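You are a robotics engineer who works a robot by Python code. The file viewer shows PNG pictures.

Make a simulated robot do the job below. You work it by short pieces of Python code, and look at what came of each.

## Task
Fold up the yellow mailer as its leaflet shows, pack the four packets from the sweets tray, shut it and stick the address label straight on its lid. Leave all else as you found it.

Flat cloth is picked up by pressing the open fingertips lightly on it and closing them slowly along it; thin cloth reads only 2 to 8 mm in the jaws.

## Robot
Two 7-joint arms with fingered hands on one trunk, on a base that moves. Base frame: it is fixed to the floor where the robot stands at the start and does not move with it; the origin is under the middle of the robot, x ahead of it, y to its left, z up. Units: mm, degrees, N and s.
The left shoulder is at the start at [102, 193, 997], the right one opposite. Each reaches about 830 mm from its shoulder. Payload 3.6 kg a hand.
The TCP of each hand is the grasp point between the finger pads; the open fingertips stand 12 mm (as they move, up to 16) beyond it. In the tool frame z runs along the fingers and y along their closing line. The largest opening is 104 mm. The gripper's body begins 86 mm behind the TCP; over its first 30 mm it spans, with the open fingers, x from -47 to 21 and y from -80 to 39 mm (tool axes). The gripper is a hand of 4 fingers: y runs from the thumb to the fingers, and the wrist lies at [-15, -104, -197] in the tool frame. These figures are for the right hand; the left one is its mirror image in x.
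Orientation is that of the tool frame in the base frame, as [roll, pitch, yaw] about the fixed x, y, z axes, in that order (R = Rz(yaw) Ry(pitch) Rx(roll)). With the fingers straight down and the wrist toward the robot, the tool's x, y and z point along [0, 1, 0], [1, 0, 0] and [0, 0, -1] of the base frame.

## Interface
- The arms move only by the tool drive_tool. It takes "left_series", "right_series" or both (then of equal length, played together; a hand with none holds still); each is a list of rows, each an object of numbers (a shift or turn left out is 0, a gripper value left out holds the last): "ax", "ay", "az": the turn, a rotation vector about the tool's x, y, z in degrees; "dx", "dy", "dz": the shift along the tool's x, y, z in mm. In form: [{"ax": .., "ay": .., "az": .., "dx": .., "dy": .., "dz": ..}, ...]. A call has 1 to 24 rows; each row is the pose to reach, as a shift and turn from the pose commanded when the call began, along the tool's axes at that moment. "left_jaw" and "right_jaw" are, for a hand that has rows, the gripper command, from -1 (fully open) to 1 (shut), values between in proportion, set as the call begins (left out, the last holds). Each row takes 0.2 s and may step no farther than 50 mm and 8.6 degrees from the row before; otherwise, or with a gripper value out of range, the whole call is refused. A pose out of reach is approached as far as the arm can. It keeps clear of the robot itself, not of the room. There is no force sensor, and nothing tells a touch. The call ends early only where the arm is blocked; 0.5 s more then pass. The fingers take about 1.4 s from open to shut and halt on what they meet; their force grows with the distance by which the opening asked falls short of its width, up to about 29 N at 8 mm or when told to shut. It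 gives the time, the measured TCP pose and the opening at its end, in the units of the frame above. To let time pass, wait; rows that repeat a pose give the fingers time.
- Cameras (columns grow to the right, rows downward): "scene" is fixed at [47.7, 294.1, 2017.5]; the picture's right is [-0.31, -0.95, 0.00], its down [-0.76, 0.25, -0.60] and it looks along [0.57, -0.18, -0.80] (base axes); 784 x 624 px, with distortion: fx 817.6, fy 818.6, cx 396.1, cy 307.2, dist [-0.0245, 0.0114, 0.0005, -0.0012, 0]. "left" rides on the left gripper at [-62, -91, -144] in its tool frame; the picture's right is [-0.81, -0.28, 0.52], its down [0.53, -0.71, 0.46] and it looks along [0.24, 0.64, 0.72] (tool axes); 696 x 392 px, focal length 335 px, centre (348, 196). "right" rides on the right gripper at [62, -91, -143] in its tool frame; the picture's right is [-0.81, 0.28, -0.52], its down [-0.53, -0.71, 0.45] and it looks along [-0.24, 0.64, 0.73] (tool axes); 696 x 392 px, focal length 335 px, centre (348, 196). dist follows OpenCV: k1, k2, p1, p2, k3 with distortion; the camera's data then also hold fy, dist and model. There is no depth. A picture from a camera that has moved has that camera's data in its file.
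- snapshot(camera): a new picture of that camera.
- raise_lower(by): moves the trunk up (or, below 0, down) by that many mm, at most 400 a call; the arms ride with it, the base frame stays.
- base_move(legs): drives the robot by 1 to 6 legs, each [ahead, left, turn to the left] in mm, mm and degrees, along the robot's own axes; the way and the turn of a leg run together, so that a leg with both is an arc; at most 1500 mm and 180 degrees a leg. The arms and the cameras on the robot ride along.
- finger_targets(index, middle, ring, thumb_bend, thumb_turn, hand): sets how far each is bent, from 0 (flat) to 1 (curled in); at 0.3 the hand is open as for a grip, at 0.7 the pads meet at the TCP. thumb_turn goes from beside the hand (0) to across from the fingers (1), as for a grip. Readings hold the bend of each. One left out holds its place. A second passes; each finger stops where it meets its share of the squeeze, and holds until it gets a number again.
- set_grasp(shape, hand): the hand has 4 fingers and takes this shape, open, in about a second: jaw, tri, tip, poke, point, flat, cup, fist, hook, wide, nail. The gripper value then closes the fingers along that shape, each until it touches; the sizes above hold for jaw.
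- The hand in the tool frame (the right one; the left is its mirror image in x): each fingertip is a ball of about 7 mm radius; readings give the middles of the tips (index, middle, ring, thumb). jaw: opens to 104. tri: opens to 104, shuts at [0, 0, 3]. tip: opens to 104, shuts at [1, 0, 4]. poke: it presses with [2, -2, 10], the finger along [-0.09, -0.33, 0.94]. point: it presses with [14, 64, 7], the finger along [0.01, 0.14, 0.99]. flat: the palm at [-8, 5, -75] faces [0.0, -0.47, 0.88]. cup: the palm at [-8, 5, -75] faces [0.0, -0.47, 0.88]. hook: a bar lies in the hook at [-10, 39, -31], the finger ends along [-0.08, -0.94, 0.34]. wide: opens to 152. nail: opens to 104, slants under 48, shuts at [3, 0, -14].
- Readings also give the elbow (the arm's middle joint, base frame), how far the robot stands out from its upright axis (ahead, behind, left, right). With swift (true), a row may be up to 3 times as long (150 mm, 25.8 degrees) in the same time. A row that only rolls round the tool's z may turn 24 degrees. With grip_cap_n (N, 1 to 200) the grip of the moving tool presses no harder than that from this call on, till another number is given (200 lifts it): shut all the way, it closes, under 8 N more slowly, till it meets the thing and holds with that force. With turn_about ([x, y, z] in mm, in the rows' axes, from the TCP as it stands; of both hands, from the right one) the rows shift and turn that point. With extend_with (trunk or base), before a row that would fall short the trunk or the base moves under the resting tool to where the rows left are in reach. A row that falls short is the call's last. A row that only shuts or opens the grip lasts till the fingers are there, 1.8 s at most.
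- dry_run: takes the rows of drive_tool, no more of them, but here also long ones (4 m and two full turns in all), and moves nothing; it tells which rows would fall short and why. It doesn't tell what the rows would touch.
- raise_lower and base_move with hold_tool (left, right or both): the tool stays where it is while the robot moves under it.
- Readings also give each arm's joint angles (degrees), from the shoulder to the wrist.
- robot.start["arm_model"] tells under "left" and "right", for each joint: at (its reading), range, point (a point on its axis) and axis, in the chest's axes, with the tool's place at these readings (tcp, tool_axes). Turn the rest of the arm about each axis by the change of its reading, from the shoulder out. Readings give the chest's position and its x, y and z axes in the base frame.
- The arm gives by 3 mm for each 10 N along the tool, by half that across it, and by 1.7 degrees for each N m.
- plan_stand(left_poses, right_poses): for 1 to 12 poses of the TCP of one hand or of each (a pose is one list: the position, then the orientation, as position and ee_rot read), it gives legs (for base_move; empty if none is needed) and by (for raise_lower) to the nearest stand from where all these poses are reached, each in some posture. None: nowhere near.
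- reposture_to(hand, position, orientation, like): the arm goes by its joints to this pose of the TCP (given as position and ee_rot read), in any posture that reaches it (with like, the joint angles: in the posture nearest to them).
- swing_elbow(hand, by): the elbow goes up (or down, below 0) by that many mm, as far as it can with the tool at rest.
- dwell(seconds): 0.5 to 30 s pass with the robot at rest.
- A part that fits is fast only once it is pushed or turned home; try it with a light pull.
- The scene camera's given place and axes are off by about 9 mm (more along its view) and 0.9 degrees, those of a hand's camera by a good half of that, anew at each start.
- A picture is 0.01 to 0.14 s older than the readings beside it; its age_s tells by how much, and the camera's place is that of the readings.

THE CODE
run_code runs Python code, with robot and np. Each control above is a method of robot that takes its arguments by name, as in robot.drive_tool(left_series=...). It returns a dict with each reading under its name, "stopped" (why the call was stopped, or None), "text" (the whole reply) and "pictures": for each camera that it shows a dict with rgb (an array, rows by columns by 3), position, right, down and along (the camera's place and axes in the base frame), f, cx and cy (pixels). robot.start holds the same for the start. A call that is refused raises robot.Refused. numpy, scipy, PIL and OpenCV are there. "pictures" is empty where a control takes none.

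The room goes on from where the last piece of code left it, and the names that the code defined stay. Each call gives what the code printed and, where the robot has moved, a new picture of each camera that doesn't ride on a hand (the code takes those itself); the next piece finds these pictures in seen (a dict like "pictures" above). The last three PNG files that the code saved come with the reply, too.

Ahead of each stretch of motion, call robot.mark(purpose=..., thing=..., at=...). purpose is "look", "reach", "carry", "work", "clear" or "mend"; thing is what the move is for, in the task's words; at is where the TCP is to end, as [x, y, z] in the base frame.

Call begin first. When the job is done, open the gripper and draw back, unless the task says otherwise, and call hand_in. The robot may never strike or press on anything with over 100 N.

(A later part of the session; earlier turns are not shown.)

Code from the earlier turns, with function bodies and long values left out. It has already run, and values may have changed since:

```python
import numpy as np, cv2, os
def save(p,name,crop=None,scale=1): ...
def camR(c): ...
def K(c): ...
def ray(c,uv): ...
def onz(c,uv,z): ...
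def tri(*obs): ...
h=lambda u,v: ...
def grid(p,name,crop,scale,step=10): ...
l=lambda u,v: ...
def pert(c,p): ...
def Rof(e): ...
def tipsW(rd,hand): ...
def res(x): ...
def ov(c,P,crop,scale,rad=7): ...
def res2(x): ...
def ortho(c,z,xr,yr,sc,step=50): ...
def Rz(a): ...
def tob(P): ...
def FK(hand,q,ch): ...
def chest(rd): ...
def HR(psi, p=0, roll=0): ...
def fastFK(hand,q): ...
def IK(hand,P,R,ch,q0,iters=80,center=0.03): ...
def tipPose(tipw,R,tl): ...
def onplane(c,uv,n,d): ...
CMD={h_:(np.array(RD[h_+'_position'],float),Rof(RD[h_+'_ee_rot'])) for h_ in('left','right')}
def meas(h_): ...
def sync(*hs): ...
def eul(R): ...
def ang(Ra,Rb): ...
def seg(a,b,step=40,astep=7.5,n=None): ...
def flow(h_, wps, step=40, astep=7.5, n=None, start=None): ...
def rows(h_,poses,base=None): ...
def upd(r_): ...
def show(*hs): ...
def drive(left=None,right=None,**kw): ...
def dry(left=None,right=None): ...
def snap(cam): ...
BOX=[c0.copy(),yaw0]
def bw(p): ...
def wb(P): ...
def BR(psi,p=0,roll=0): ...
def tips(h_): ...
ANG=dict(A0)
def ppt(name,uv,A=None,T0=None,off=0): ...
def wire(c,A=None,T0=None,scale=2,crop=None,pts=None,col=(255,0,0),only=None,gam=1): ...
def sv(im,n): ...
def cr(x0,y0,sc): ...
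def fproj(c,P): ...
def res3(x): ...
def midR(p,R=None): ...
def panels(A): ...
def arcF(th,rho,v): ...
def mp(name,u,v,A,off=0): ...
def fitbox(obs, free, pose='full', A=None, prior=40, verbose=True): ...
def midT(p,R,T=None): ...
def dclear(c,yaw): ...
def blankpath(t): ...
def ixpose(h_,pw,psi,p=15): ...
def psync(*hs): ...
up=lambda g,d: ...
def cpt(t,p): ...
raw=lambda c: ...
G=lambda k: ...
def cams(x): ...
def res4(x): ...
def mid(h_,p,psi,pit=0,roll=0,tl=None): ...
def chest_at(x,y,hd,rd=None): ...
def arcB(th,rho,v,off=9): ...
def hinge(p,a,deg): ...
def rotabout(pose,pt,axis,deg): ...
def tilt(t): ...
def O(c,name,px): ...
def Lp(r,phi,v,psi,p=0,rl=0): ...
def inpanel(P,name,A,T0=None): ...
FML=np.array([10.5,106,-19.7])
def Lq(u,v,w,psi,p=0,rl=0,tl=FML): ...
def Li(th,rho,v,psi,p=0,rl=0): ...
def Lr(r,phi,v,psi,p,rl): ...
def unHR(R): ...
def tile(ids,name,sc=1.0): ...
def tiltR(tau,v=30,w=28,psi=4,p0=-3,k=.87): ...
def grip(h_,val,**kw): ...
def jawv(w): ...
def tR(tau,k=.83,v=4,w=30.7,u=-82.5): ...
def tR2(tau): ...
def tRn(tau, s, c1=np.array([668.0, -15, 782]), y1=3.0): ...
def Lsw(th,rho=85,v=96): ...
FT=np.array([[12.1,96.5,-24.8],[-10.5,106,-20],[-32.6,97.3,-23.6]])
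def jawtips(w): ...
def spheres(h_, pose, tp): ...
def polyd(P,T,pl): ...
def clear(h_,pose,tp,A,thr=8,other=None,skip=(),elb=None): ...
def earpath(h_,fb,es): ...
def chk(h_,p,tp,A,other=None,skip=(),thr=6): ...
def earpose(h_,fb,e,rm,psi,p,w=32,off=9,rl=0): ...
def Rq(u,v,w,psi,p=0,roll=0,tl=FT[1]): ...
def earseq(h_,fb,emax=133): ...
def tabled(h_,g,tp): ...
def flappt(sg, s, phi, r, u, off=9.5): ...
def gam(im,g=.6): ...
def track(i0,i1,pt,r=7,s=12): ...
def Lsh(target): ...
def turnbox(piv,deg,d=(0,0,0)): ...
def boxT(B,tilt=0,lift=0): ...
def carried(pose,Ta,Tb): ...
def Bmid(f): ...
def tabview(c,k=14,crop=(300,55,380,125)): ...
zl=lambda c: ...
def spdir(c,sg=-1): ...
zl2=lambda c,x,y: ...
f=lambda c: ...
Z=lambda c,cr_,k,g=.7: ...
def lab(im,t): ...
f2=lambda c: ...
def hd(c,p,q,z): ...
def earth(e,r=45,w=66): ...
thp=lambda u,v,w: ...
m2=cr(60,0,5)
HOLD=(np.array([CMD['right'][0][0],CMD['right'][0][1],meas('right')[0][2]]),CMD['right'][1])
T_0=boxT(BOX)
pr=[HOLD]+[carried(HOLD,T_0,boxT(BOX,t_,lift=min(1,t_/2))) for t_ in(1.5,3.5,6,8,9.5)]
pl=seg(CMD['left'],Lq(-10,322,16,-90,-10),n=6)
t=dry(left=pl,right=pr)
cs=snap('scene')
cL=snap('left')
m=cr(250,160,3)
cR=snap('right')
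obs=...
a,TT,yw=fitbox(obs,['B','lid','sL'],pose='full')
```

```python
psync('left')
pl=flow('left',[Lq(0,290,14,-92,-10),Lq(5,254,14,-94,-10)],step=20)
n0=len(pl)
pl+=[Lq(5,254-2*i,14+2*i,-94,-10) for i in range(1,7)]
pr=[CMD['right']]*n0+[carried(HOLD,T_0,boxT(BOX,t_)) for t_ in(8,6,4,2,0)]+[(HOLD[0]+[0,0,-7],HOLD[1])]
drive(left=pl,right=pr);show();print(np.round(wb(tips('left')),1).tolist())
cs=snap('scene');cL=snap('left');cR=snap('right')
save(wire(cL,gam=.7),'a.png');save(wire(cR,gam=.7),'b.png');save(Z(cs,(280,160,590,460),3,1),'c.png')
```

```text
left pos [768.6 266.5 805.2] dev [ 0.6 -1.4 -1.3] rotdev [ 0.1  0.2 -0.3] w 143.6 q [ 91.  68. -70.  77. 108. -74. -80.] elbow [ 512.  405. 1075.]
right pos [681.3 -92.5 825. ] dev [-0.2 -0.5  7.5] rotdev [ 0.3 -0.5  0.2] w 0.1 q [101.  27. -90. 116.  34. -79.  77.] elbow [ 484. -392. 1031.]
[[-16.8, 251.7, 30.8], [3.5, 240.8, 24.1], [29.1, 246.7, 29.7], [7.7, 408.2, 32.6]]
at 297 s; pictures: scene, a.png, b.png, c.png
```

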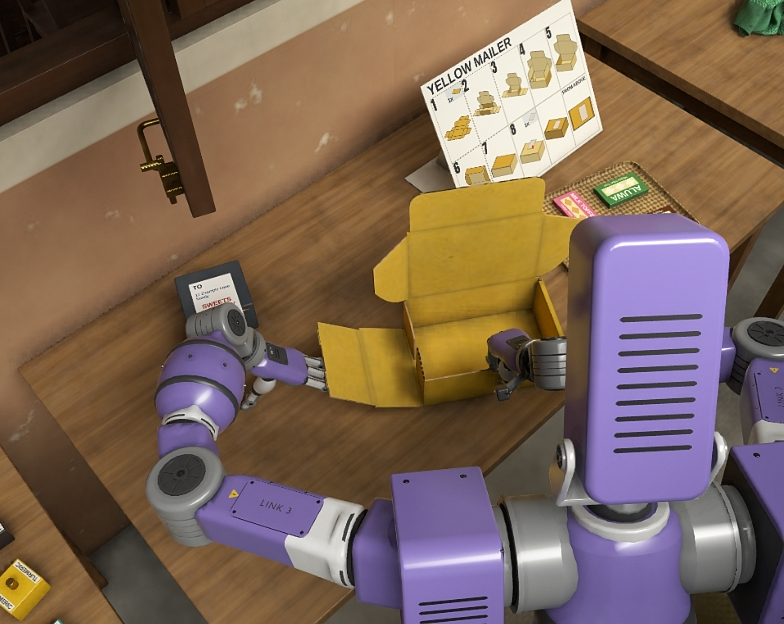

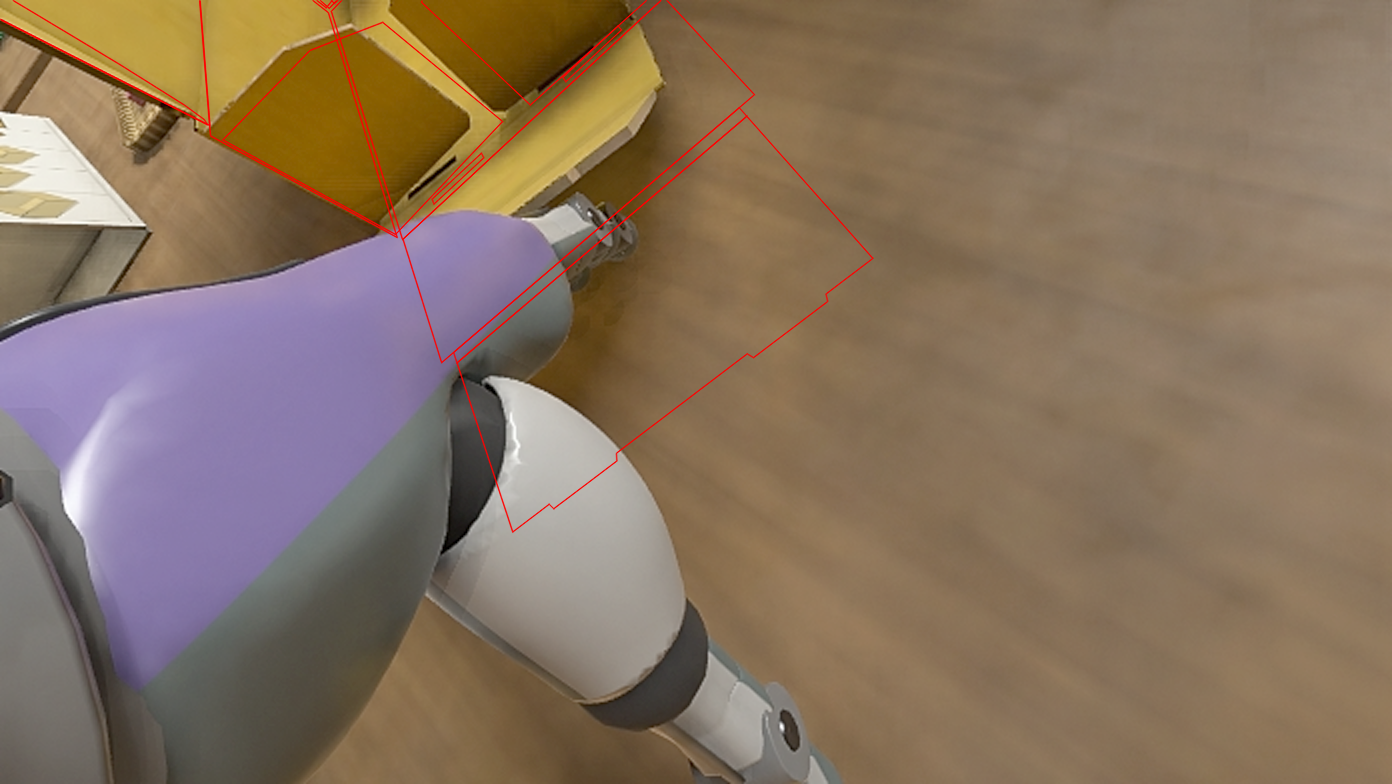

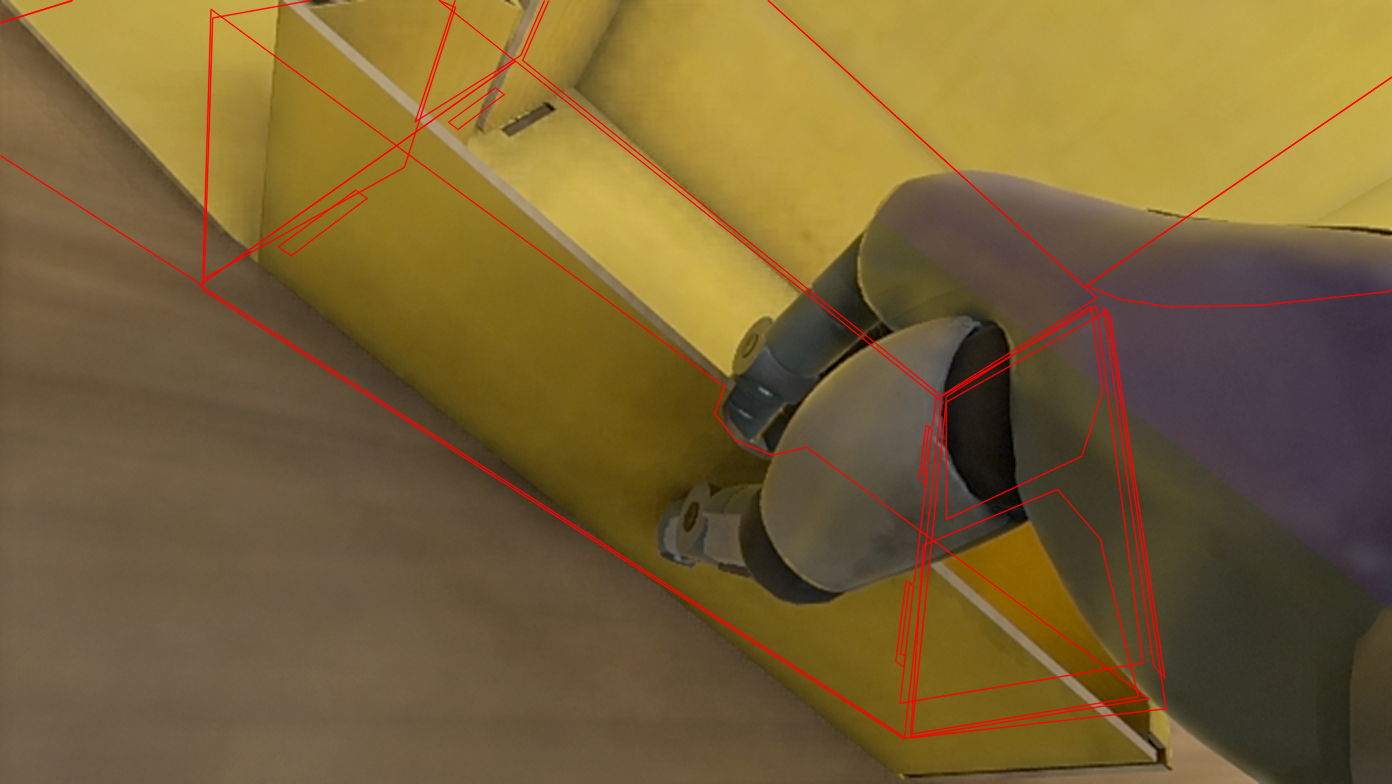

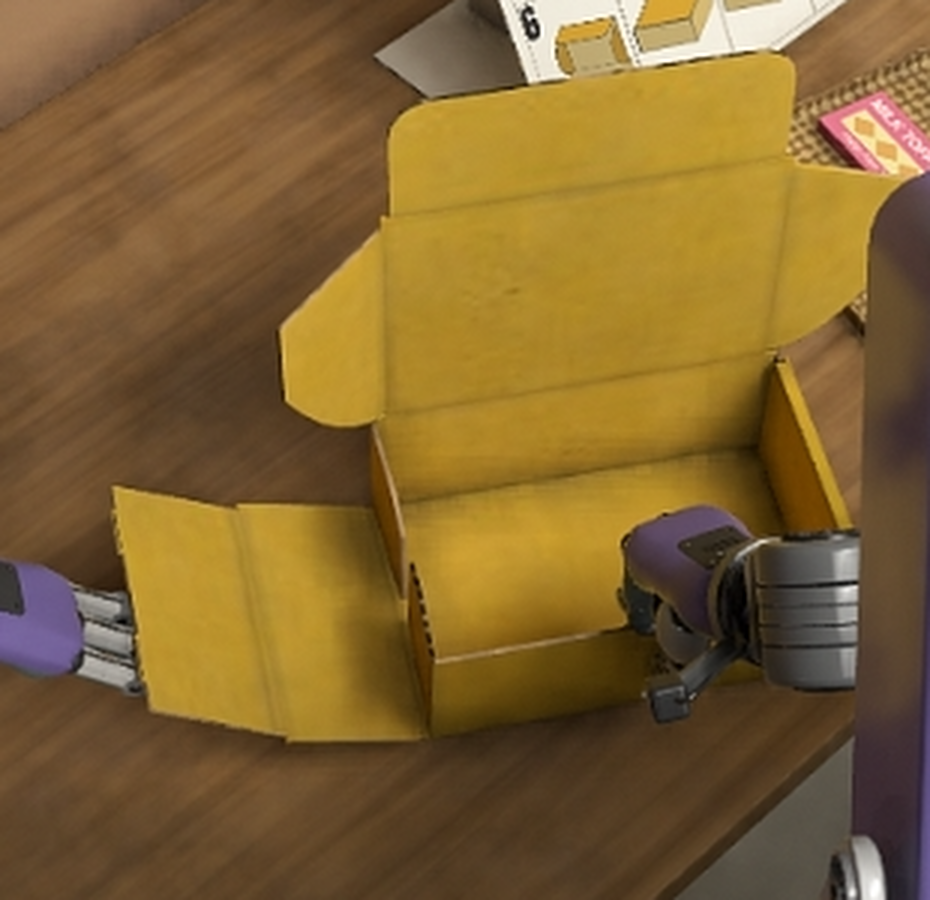

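```python
m=cr(280,160,3)
obs=[(cs,'F',(-162,122),m(436,660)),(cs,'fL',(-74,293.5),m(150,710)),(cs,'fL',(74,293.5),m(113,487)),(cs,'sL',(-81,206.5),m(287,742)),(cs,'sL',(81,206.5),m(238,504)),(cs,'B',(162.5,-122),m(776,354)),(cs,'B',(162.5,122),m(375,418)),(cs,'base',(-81.3,122),m(431,736)),(cs,'lid',(315.5,114.5),m(382,217)),
(cR,'base',(-81.3,122),h(260,262)),(cR,'base',(-81.3,-124),h(901,777)),(cR,'F',(-162,-122),h(1160,760)),(cR,'slotLB',(25.7,116.2),h(510,136)),(cR,'slotLB',(58.7,116.2),h(555,109)),
(cL,'fL',(-74,293.5),h(660,92)),(cL,'base',(81.3,124),h(381,223)),(cL,'slotLB',(58.7,118.2),h(409,197)),(cL,'slotLB',(25.7,118.2),h(456,158))]
A0=dict(ANG,sL=14,p1L=8,p2L=8)
a,T0,yw=fitbox(obs,['B','lid','sL','p1L'],pose='full',A=A0)
print([round((T0[0]+T0[1]@np.array(c_))[:2]@[.9086,.4175]-496.9) for c_ in([-82,-126,0],[82,-126,0])])
save(wire(cL,a,T0=T0,gam=.7),'a.png');save(wire(cR,a,T0=T0,gam=.7),'b.png')
```

```text
pos [763.5 -93.4 782. ] roll,pitch [ 0.7 -0.4] yaw -5.73 {'B': (89.8, 1.3), 'lid': (-7.5, 2.2), 'sL': (18.0, 1.5), 'p1L': (8.4, 2.9)}
res [ 1.5  2.   0.8  2.1  0.3  1.5  1.1  1.7  0.3  4.9  0.7  1.4  2.   1.1 10.9  3.5  2.9  3.5]
[23, 165]
at 297 s; pictures: a.png, b.png
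```

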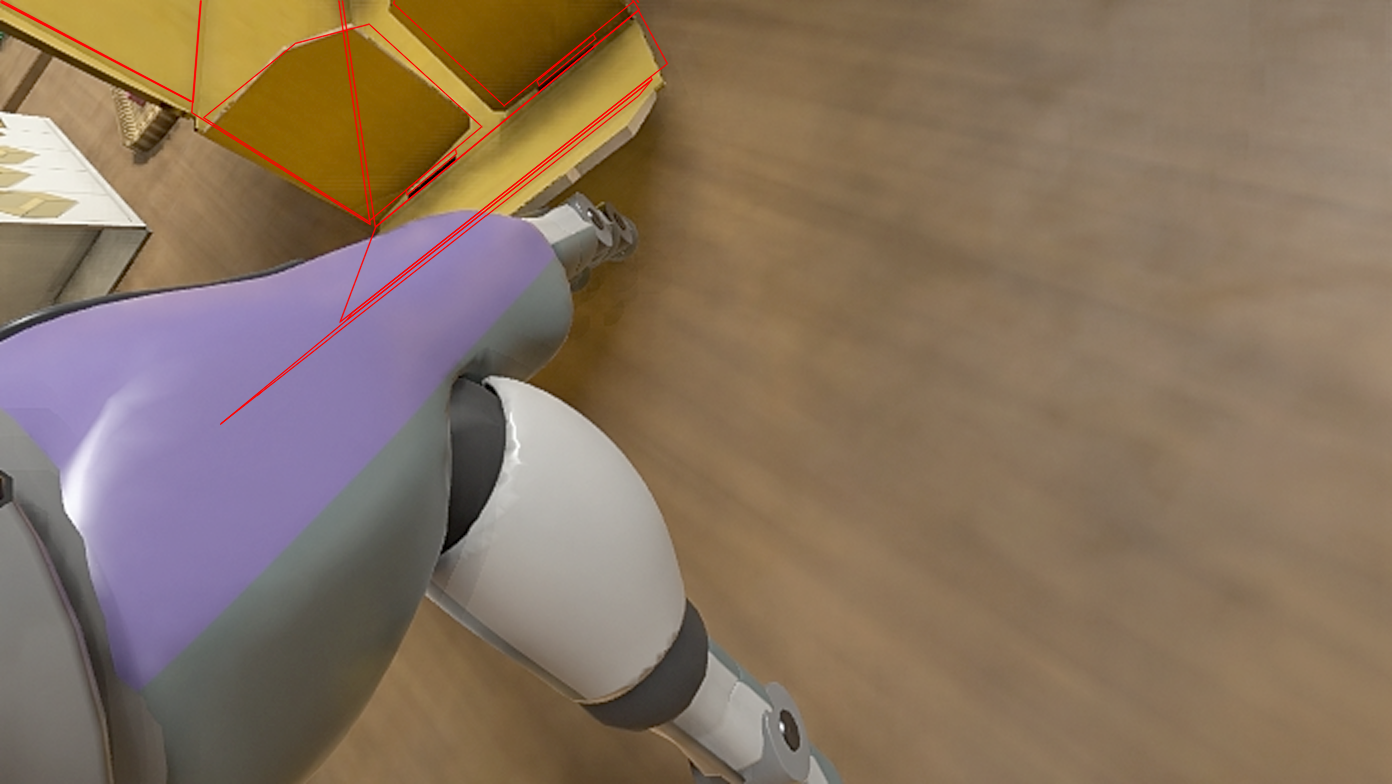

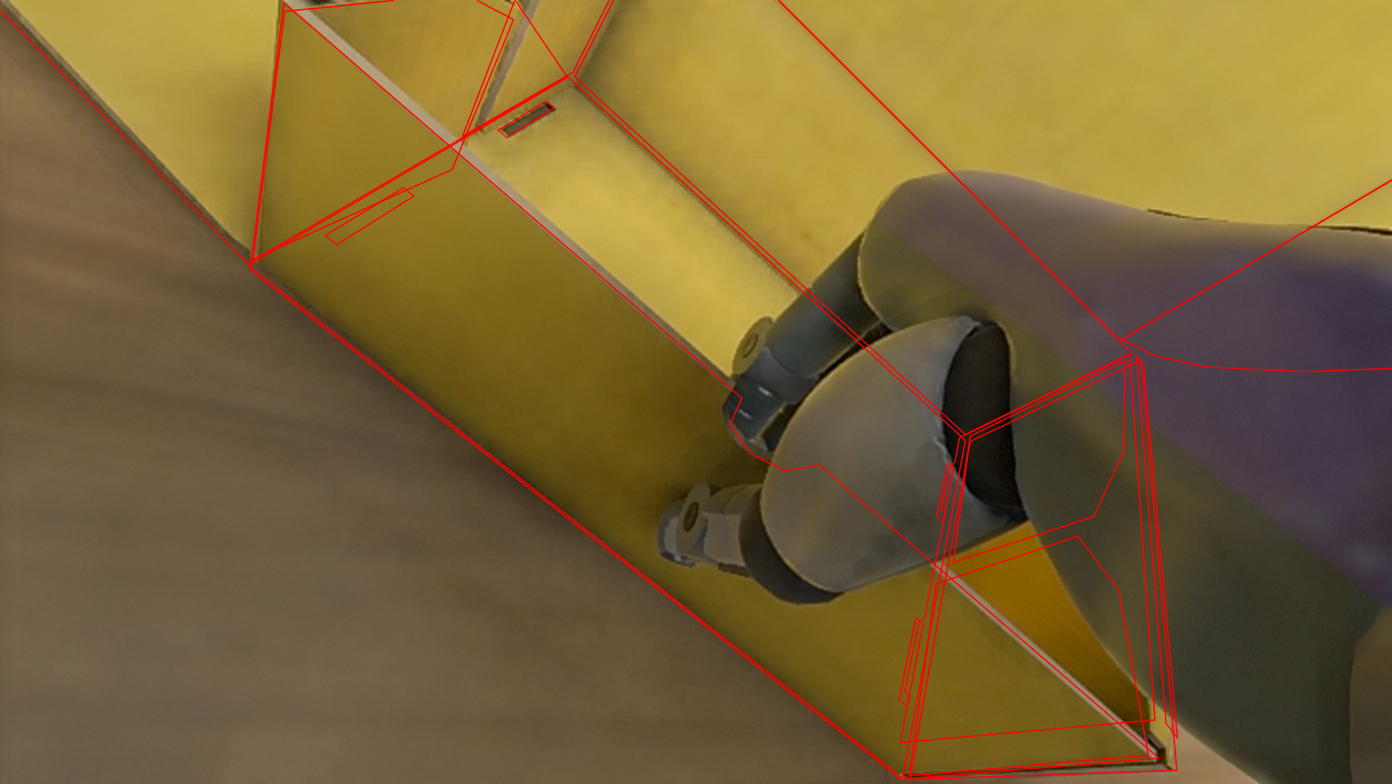

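```python
BOX[0]=np.array([T0[0][0],T0[0][1],782.]);BOX[1]=float(yw);ANG.update({'B':88.5,'lid':-6})
def fl(s,phi,r,p,u=-10):
    al=31-p-s-phi;off=(10+(82-r)*np.sin(np.radians(al)))/np.cos(np.radians(al)) if al>0 else 9.5
    X,A=flappt(1,s,phi,r,u,off);return Lq(*X,-90,p),A
def pgap(A,n1,n2):
    Pn=panels(A);T,pl=Pn[n1];Q=np.array([(T@np.array([a,b,0,1.]))[:3] for a,b in pl]);X=np.vstack([a+np.linspace(0,1,30)[:,None]*(b-a) for a,b in zip(Q,np.roll(Q,-1,0))])
    return polyd(X,*Pn[n2]).min()
for s_,ph in((40,20),(52,22),(56,23),(60,23),(65,24),(78,26)):
    A=fl(s_,ph,47,6)[1];print(s_,round(min(pgap(A,'fL','wL'),pgap(A,'wL','fL')),1),[round(min(pgap(dict(A,wL=w_),'fL','wL'),pgap(dict(A,wL=w_),'wL','fL')),1) for w_ in(10,5)])
print(np.round(wb(tips('left')),1).tolist())
seq=[(22,17,54,-4,-16),(30,18,50,1,-13),(41,20,48,5,-10),(53,22,50,6,-10),(54,22,66,6,-8),(54,22,82,5,-4)]
for s in seq: g,A=fl(*s);print(np.round(wb(g[0]+g[1]@FML)),clear('left',g,np.vstack([FT,[0,-60,2]]),A,skip=('fL',)))
```

```text
40 61.6 [np.float64(52.6), np.float64(53.0)]
52 24.5 [np.float64(17.0), np.float64(20.1)]
56 11.9 [np.float64(7.7), np.float64(13.2)]
60 1.0 [np.float64(6.4), np.float64(11.8)]
65 -0.9 [np.float64(6.3), np.float64(10.6)]
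78 -0.7 [np.float64(7.2), np.float64(9.6)]
[[-41.1, 259.9, 30.3], [-19.8, 251.0, 23.6], [5.1, 259.3, 29.1], [-31.5, 418.1, 32.1]]
[-16. 257.  61.] []
[-13. 244.  77.] []
[-10. 225.  98.] []
[-10. 202. 119.] []
[ -8. 204. 136.] []
[ -4. 208. 151.] []
at 297 s; pictures: none, as the robot has not moved
```

```python
robot.mark(purpose='work',thing='left side wall of the mailer',at=fl(*seq[-1])[0][0].tolist())
psync('left')
p1=flow('left',[fl(*s)[0] for s in seq]+[Lq(0,214,172,-90,3)],step=20)
RT=np.array([32.6,97.3,-23.6])
ringp=lambda u,v,w:Lq(u,v,w,-90,0,tl=RT)
p2=flow('left',[ringp(20,190,168),ringp(32,170,143),ringp(60,168,140),ringp(106,169,138)],step=17,start=p1[-1])
A1=dict(ANG,sL=30,p1L=2,p2L=2)
chk('left',p2,np.vstack([FT,[0,-60,2]]),A1,skip=('wL',))
t=dry(left=p1+p2);print(len(p1),len(p2))
if 'every row' in t:
    drive(left=p1);show()
    cs=snap('scene');cR=snap('right');cL=snap('left')
    save(wire(cR,A1,gam=.7),'b.png');save(wire(cs,A1,scale=3,crop=(280,160,590,460)),'c.png');save(wire(cL,A1,gam=.7),'a.png')
```

```text
every row is in reach
left fingertips at the last pose, as now bent (base frame): [[841.0, 71.0, 920.0], [862.0, 58.0, 915.0], [885.0, 64.0, 920.0], [869.0, 224.0, 894.0]]
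8 9
left pos [783.4 227.1 929.1] dev [-1.5  2.2  0.3] rotdev [-0.1  0.3 -0.5] w 143.6 q [102.  67. -66.  74. 121. -87. -78.] elbow [ 527.  400. 1100.]
right pos [681.4 -92.  824.8] dev [-0.1 -0.   7.3] rotdev [ 0.4 -0.5  0.1] w 0.1 q [100.  27. -90. 116.  34. -79.  77.] elbow [ 486. -386. 1034.]
at 300 s; pictures: scene, b.png, c.png, a.png
```

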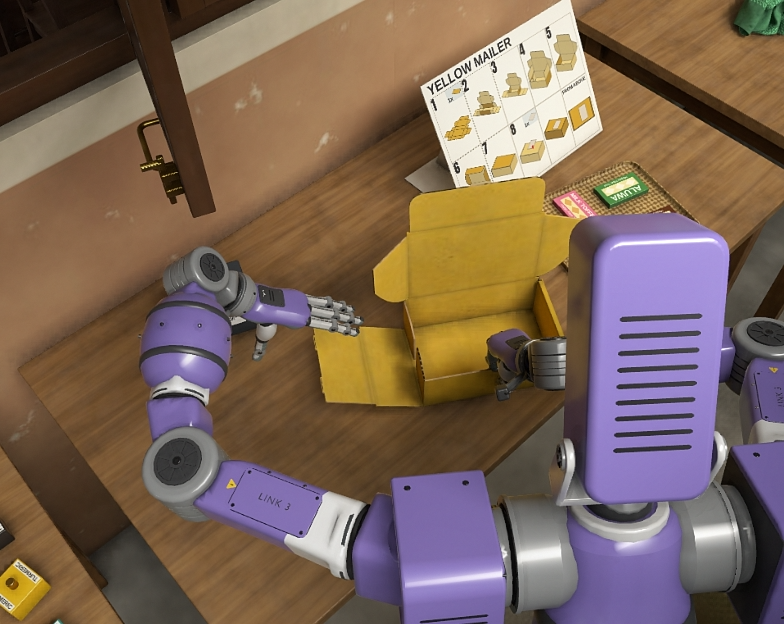

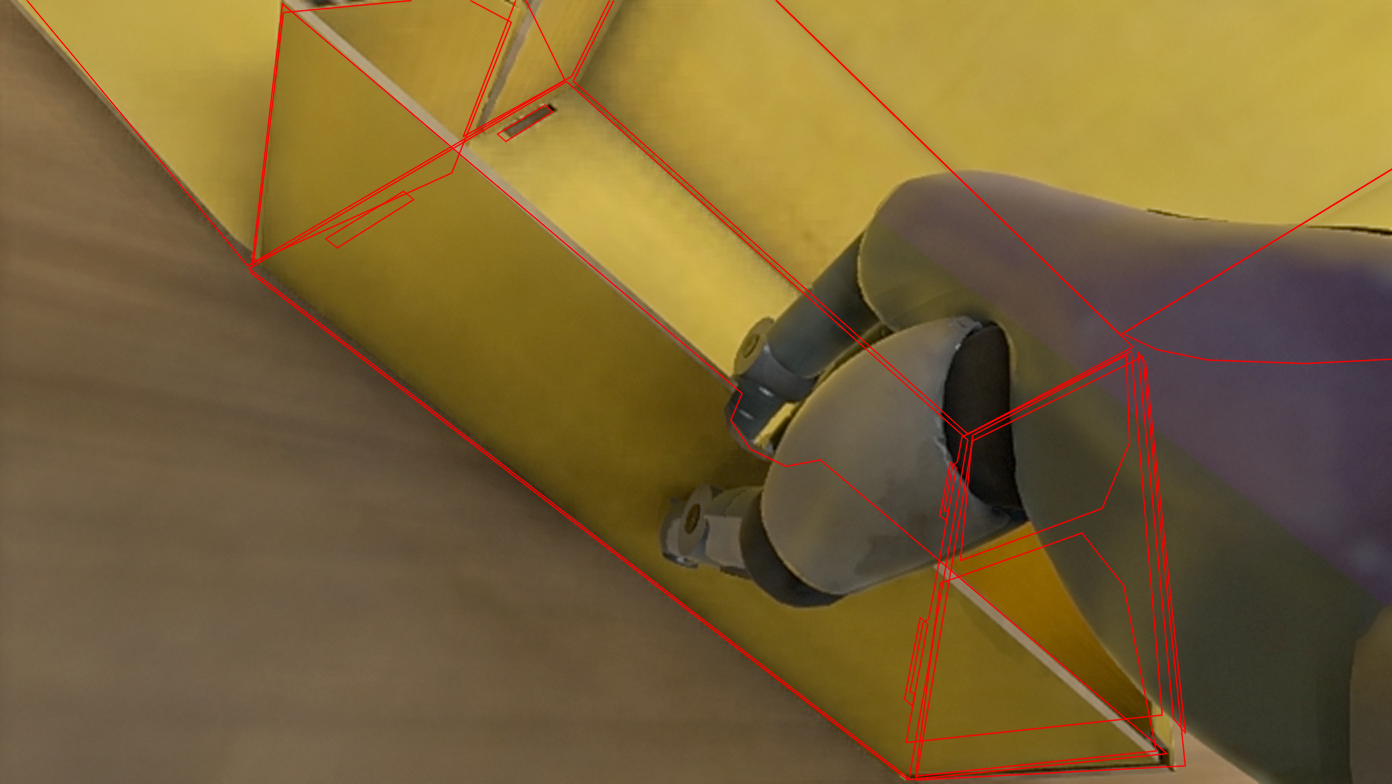

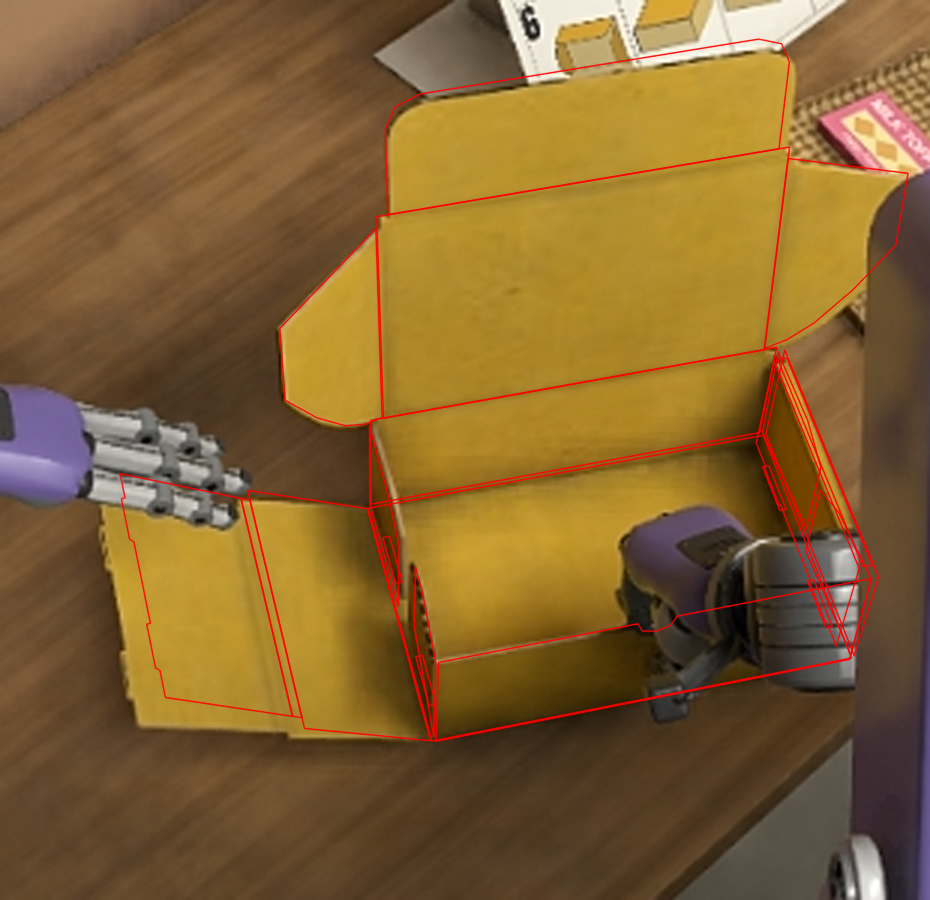

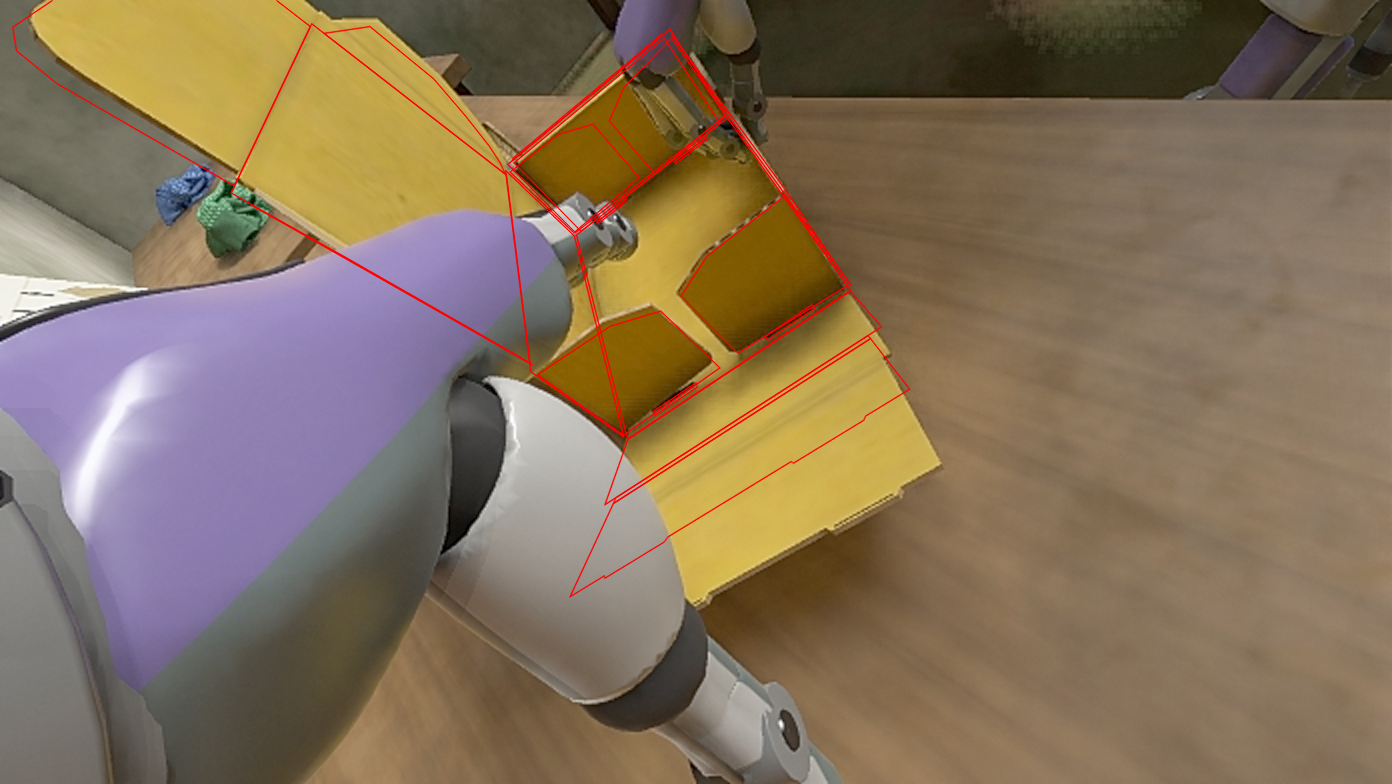

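```python
robot.mark(purpose='mend',thing='left lid wing (in the way of the side flap)',at=p2[-1][0].tolist())
ANG.update({'sL':21,'p1L':1,'p2L':1})
drive(left=p2);show('left');print(np.round(wb(tips('left')),1).tolist())
cs=snap('scene');cR=snap('right');cL=snap('left')
A1=dict(ANG,wL=-15,lid=-18)
save(wire(cR,A1,gam=.7),'b.png');save(wire(cs,A1,scale=3,crop=(280,130,590,460)),'c.png');save(wire(cL,A1,gam=.7),'a.png')
```

```text
left pos [862.2 165.  895.6] dev [-0.9  0.7 -0.8] rotdev [-0.1  0.2 -0.7] w 143.6 q [106.  45. -66.  48. 110. -89. -83.] elbow [ 603.  304. 1085.]
[[59.2, 171.4, 138.0], [82.5, 160.7, 134.1], [104.7, 168.9, 137.8], [73.1, 326.8, 112.4]]
at 303 s; pictures: scene, b.png, c.png, a.png
```

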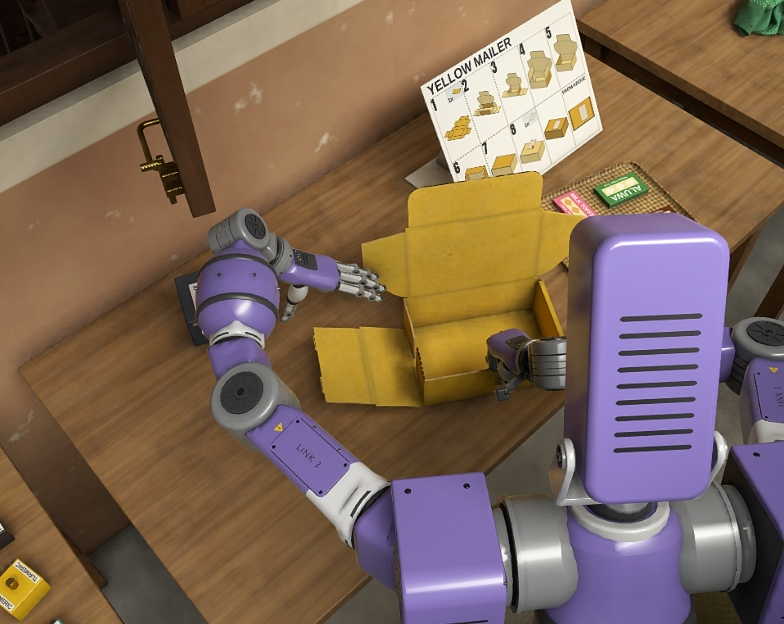

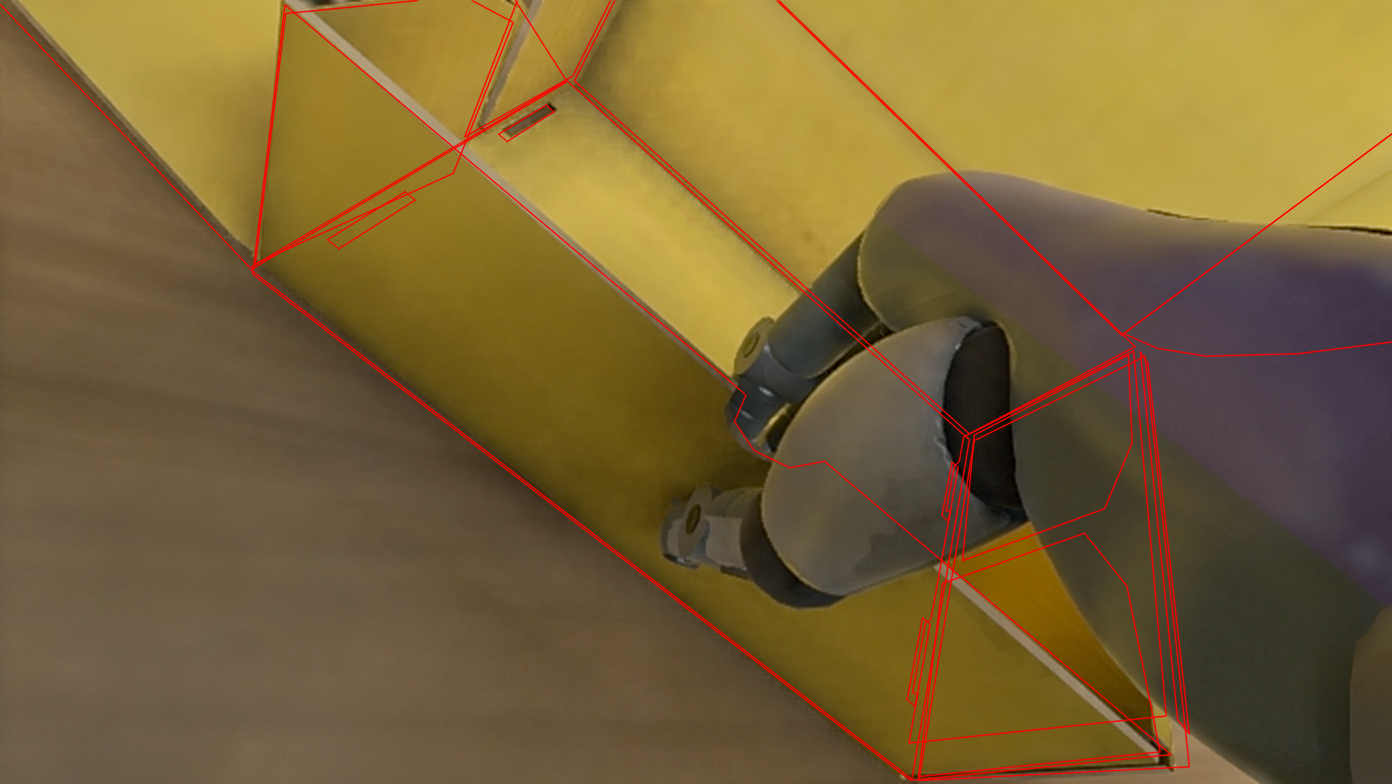

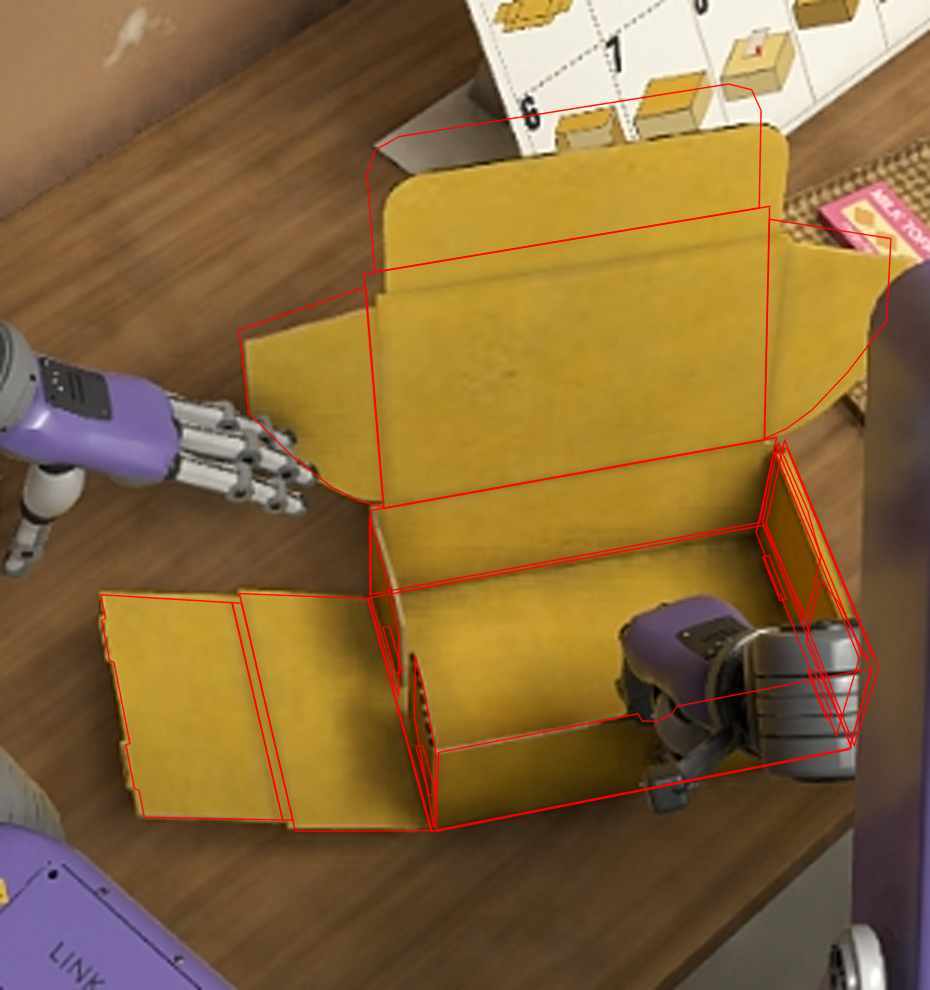

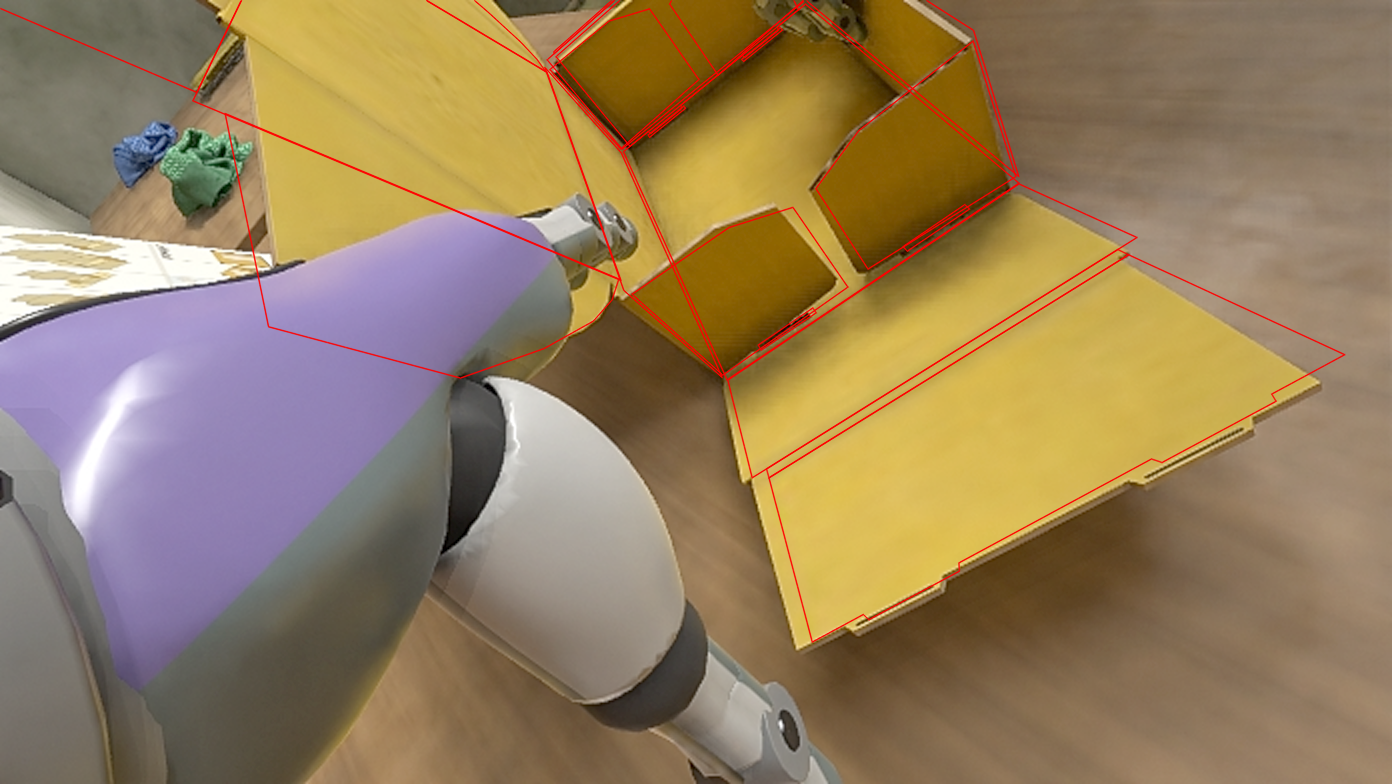

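```python
m=cr(280,130,3)
obs=[(cs,'F',(-162,122),m(436,750)),(cs,'fL',(-74,293.5),m(137,816)),(cs,'fL',(74,293.5),m(100,590)),(cs,'sL',(-81,206.5),m(289,829)),(cs,'B',(162.5,-122),m(776,444)),(cs,'base',(-81.3,122),m(431,827)),(cs,'lid',(315.5,114.5),m(377,295)),(cs,'wL',(283.5,186),m(245,342)),
(cR,'base',(-81.3,122),h(261,263)),(cR,'base',(-81.3,-124),h(903,777)),(cR,'slotLB',(25.7,116.2),h(510,137)),(cR,'slotLB',(58.7,116.2),h(555,110)),
(cL,'fL',(-74,293.5),h(1320,383)),(cL,'fL',(74,293.5),h(799,648)),(cL,'base',(81.3,124),h(722,378)),(cL,'F',(-162,122),h(970,40))]
a,T0,yw=fitbox(obs,['B','lid','sL','wL','F'],pose='flat',A=dict(ANG,wL=-20,lid=-11))
BOX[0]=np.array([T0[0][0],T0[0][1],782.]);BOX[1]=float(yw);ANG['wL']=-2
seq=[(25,10,56,-3,-10),(31,18,50,2,-10),(41,22,48,6,-10),(52,24,47,6,-10),(65,25,47,4,-10),(78,27,47,2,-10),(89,31,47,0,-10)]
seq2=[(90,45,52,0,-10),(90,60,58,0,-10),(90,76,66,2,-10)]
tpF=np.vstack([FT,[0,-60,2]]);tpR=(tips('right')-meas('right')[0])@meas('right')[1];SR=spheres('right',meas('right'),tpR)
for s in seq+seq2: g,A=fl(*s);print(np.round(wb(g[0]+g[1]@FML)),clear('left',g,tpF,A,skip=('fL',),other=SR))
psync('left')
p1=flow('left',[Lq(45,175,136,-90,0),Lq(5,270,118,-90,-2),Lq(-10,308,78,-90,-6),Lq(-10,303,42,-90,-9),Lq(-10,270,32,-90,-8)],step=30)
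chk('left',p1,tpF,ANG)
p2=flow('left',[fl(*s)[0] for s in seq],step=22,start=p1[-1]);print(len(p1),len(p2))
t=dry(left=p1+p2)
```

```text
pos [764.8 -92.9 781.3] roll,pitch [ 0. -0.] yaw -6.75 {'B': (90.6, 1.7), 'lid': (-11.7, 2.9), 'sL': (20.2, 0.3), 'wL': (-14.4, 2.5), 'F': (91.6, 0.5)}
res [1.  1.9 0.7 1.2 1.3 0.5 0.7 0.4 0.8 1.1 1.1 1.6 2.7 2.6 2.2 0.7]
[-10. 258.  63.] []
[-10. 243.  79.] []
[-10. 224.  99.] []
[-10. 201. 116.] []
[-10. 173. 130.] []
[-10. 141. 137.] []
[-10. 111. 137.] []
[-10.  94. 135.] []
[-10.  78. 129.] []
[-10.  60. 116.] []
 row 8 ['fL:middle 5']
9 9
every row is in reach
left fingertips at the last pose, as now bent (base frame): [[747.0, 32.0, 924.0], [768.0, 19.0, 920.0], [792.0, 24.0, 924.0], [778.0, 185.0, 899.0]]
at 303 s; pictures: scene
```

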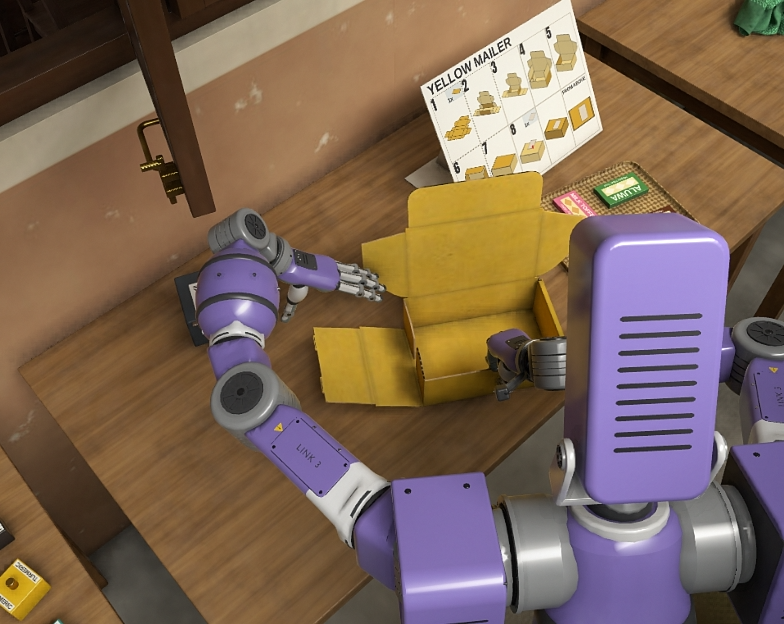

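```python
robot.mark(purpose='work',thing='left side wall and inner flap of the mailer',at=p2[-1][0].tolist())
drive(left=p1+p2[:5]);show();print(np.round(wb(tips('left')),1).tolist())
cs=snap('scene');cR=snap('right');cL=snap('left')
A1=dict(ANG,sL=52,p1L=12,p2L=12)
save(wire(cR,A1,gam=.7),'b.png');save(wire(cs,A1,scale=3,crop=(280,130,590,460)),'c.png')
```

```text
left pos [782.6 203.6 873.2] dev [ 3.3 -0.4  0.2] rotdev [ 0.1  0.1 -0.2] w 143.6 q [ 95.  65. -66.  74. 122. -80. -82.] elbow [ 531.  388. 1078.]
right pos [681.5 -92.  824.7] dev [ 0.  -0.   7.2] rotdev [ 0.3 -0.5  0.3] w 0.1 q [100.  27. -90. 116.  34. -79.  77.] elbow [ 486. -386. 1034.]
[[-29.7, 203.6, 124.2], [-6.3, 194.0, 118.5], [13.9, 201.2, 124.3], [-16.9, 356.1, 84.6]]
at 306 s; pictures: scene, b.png, c.png
```

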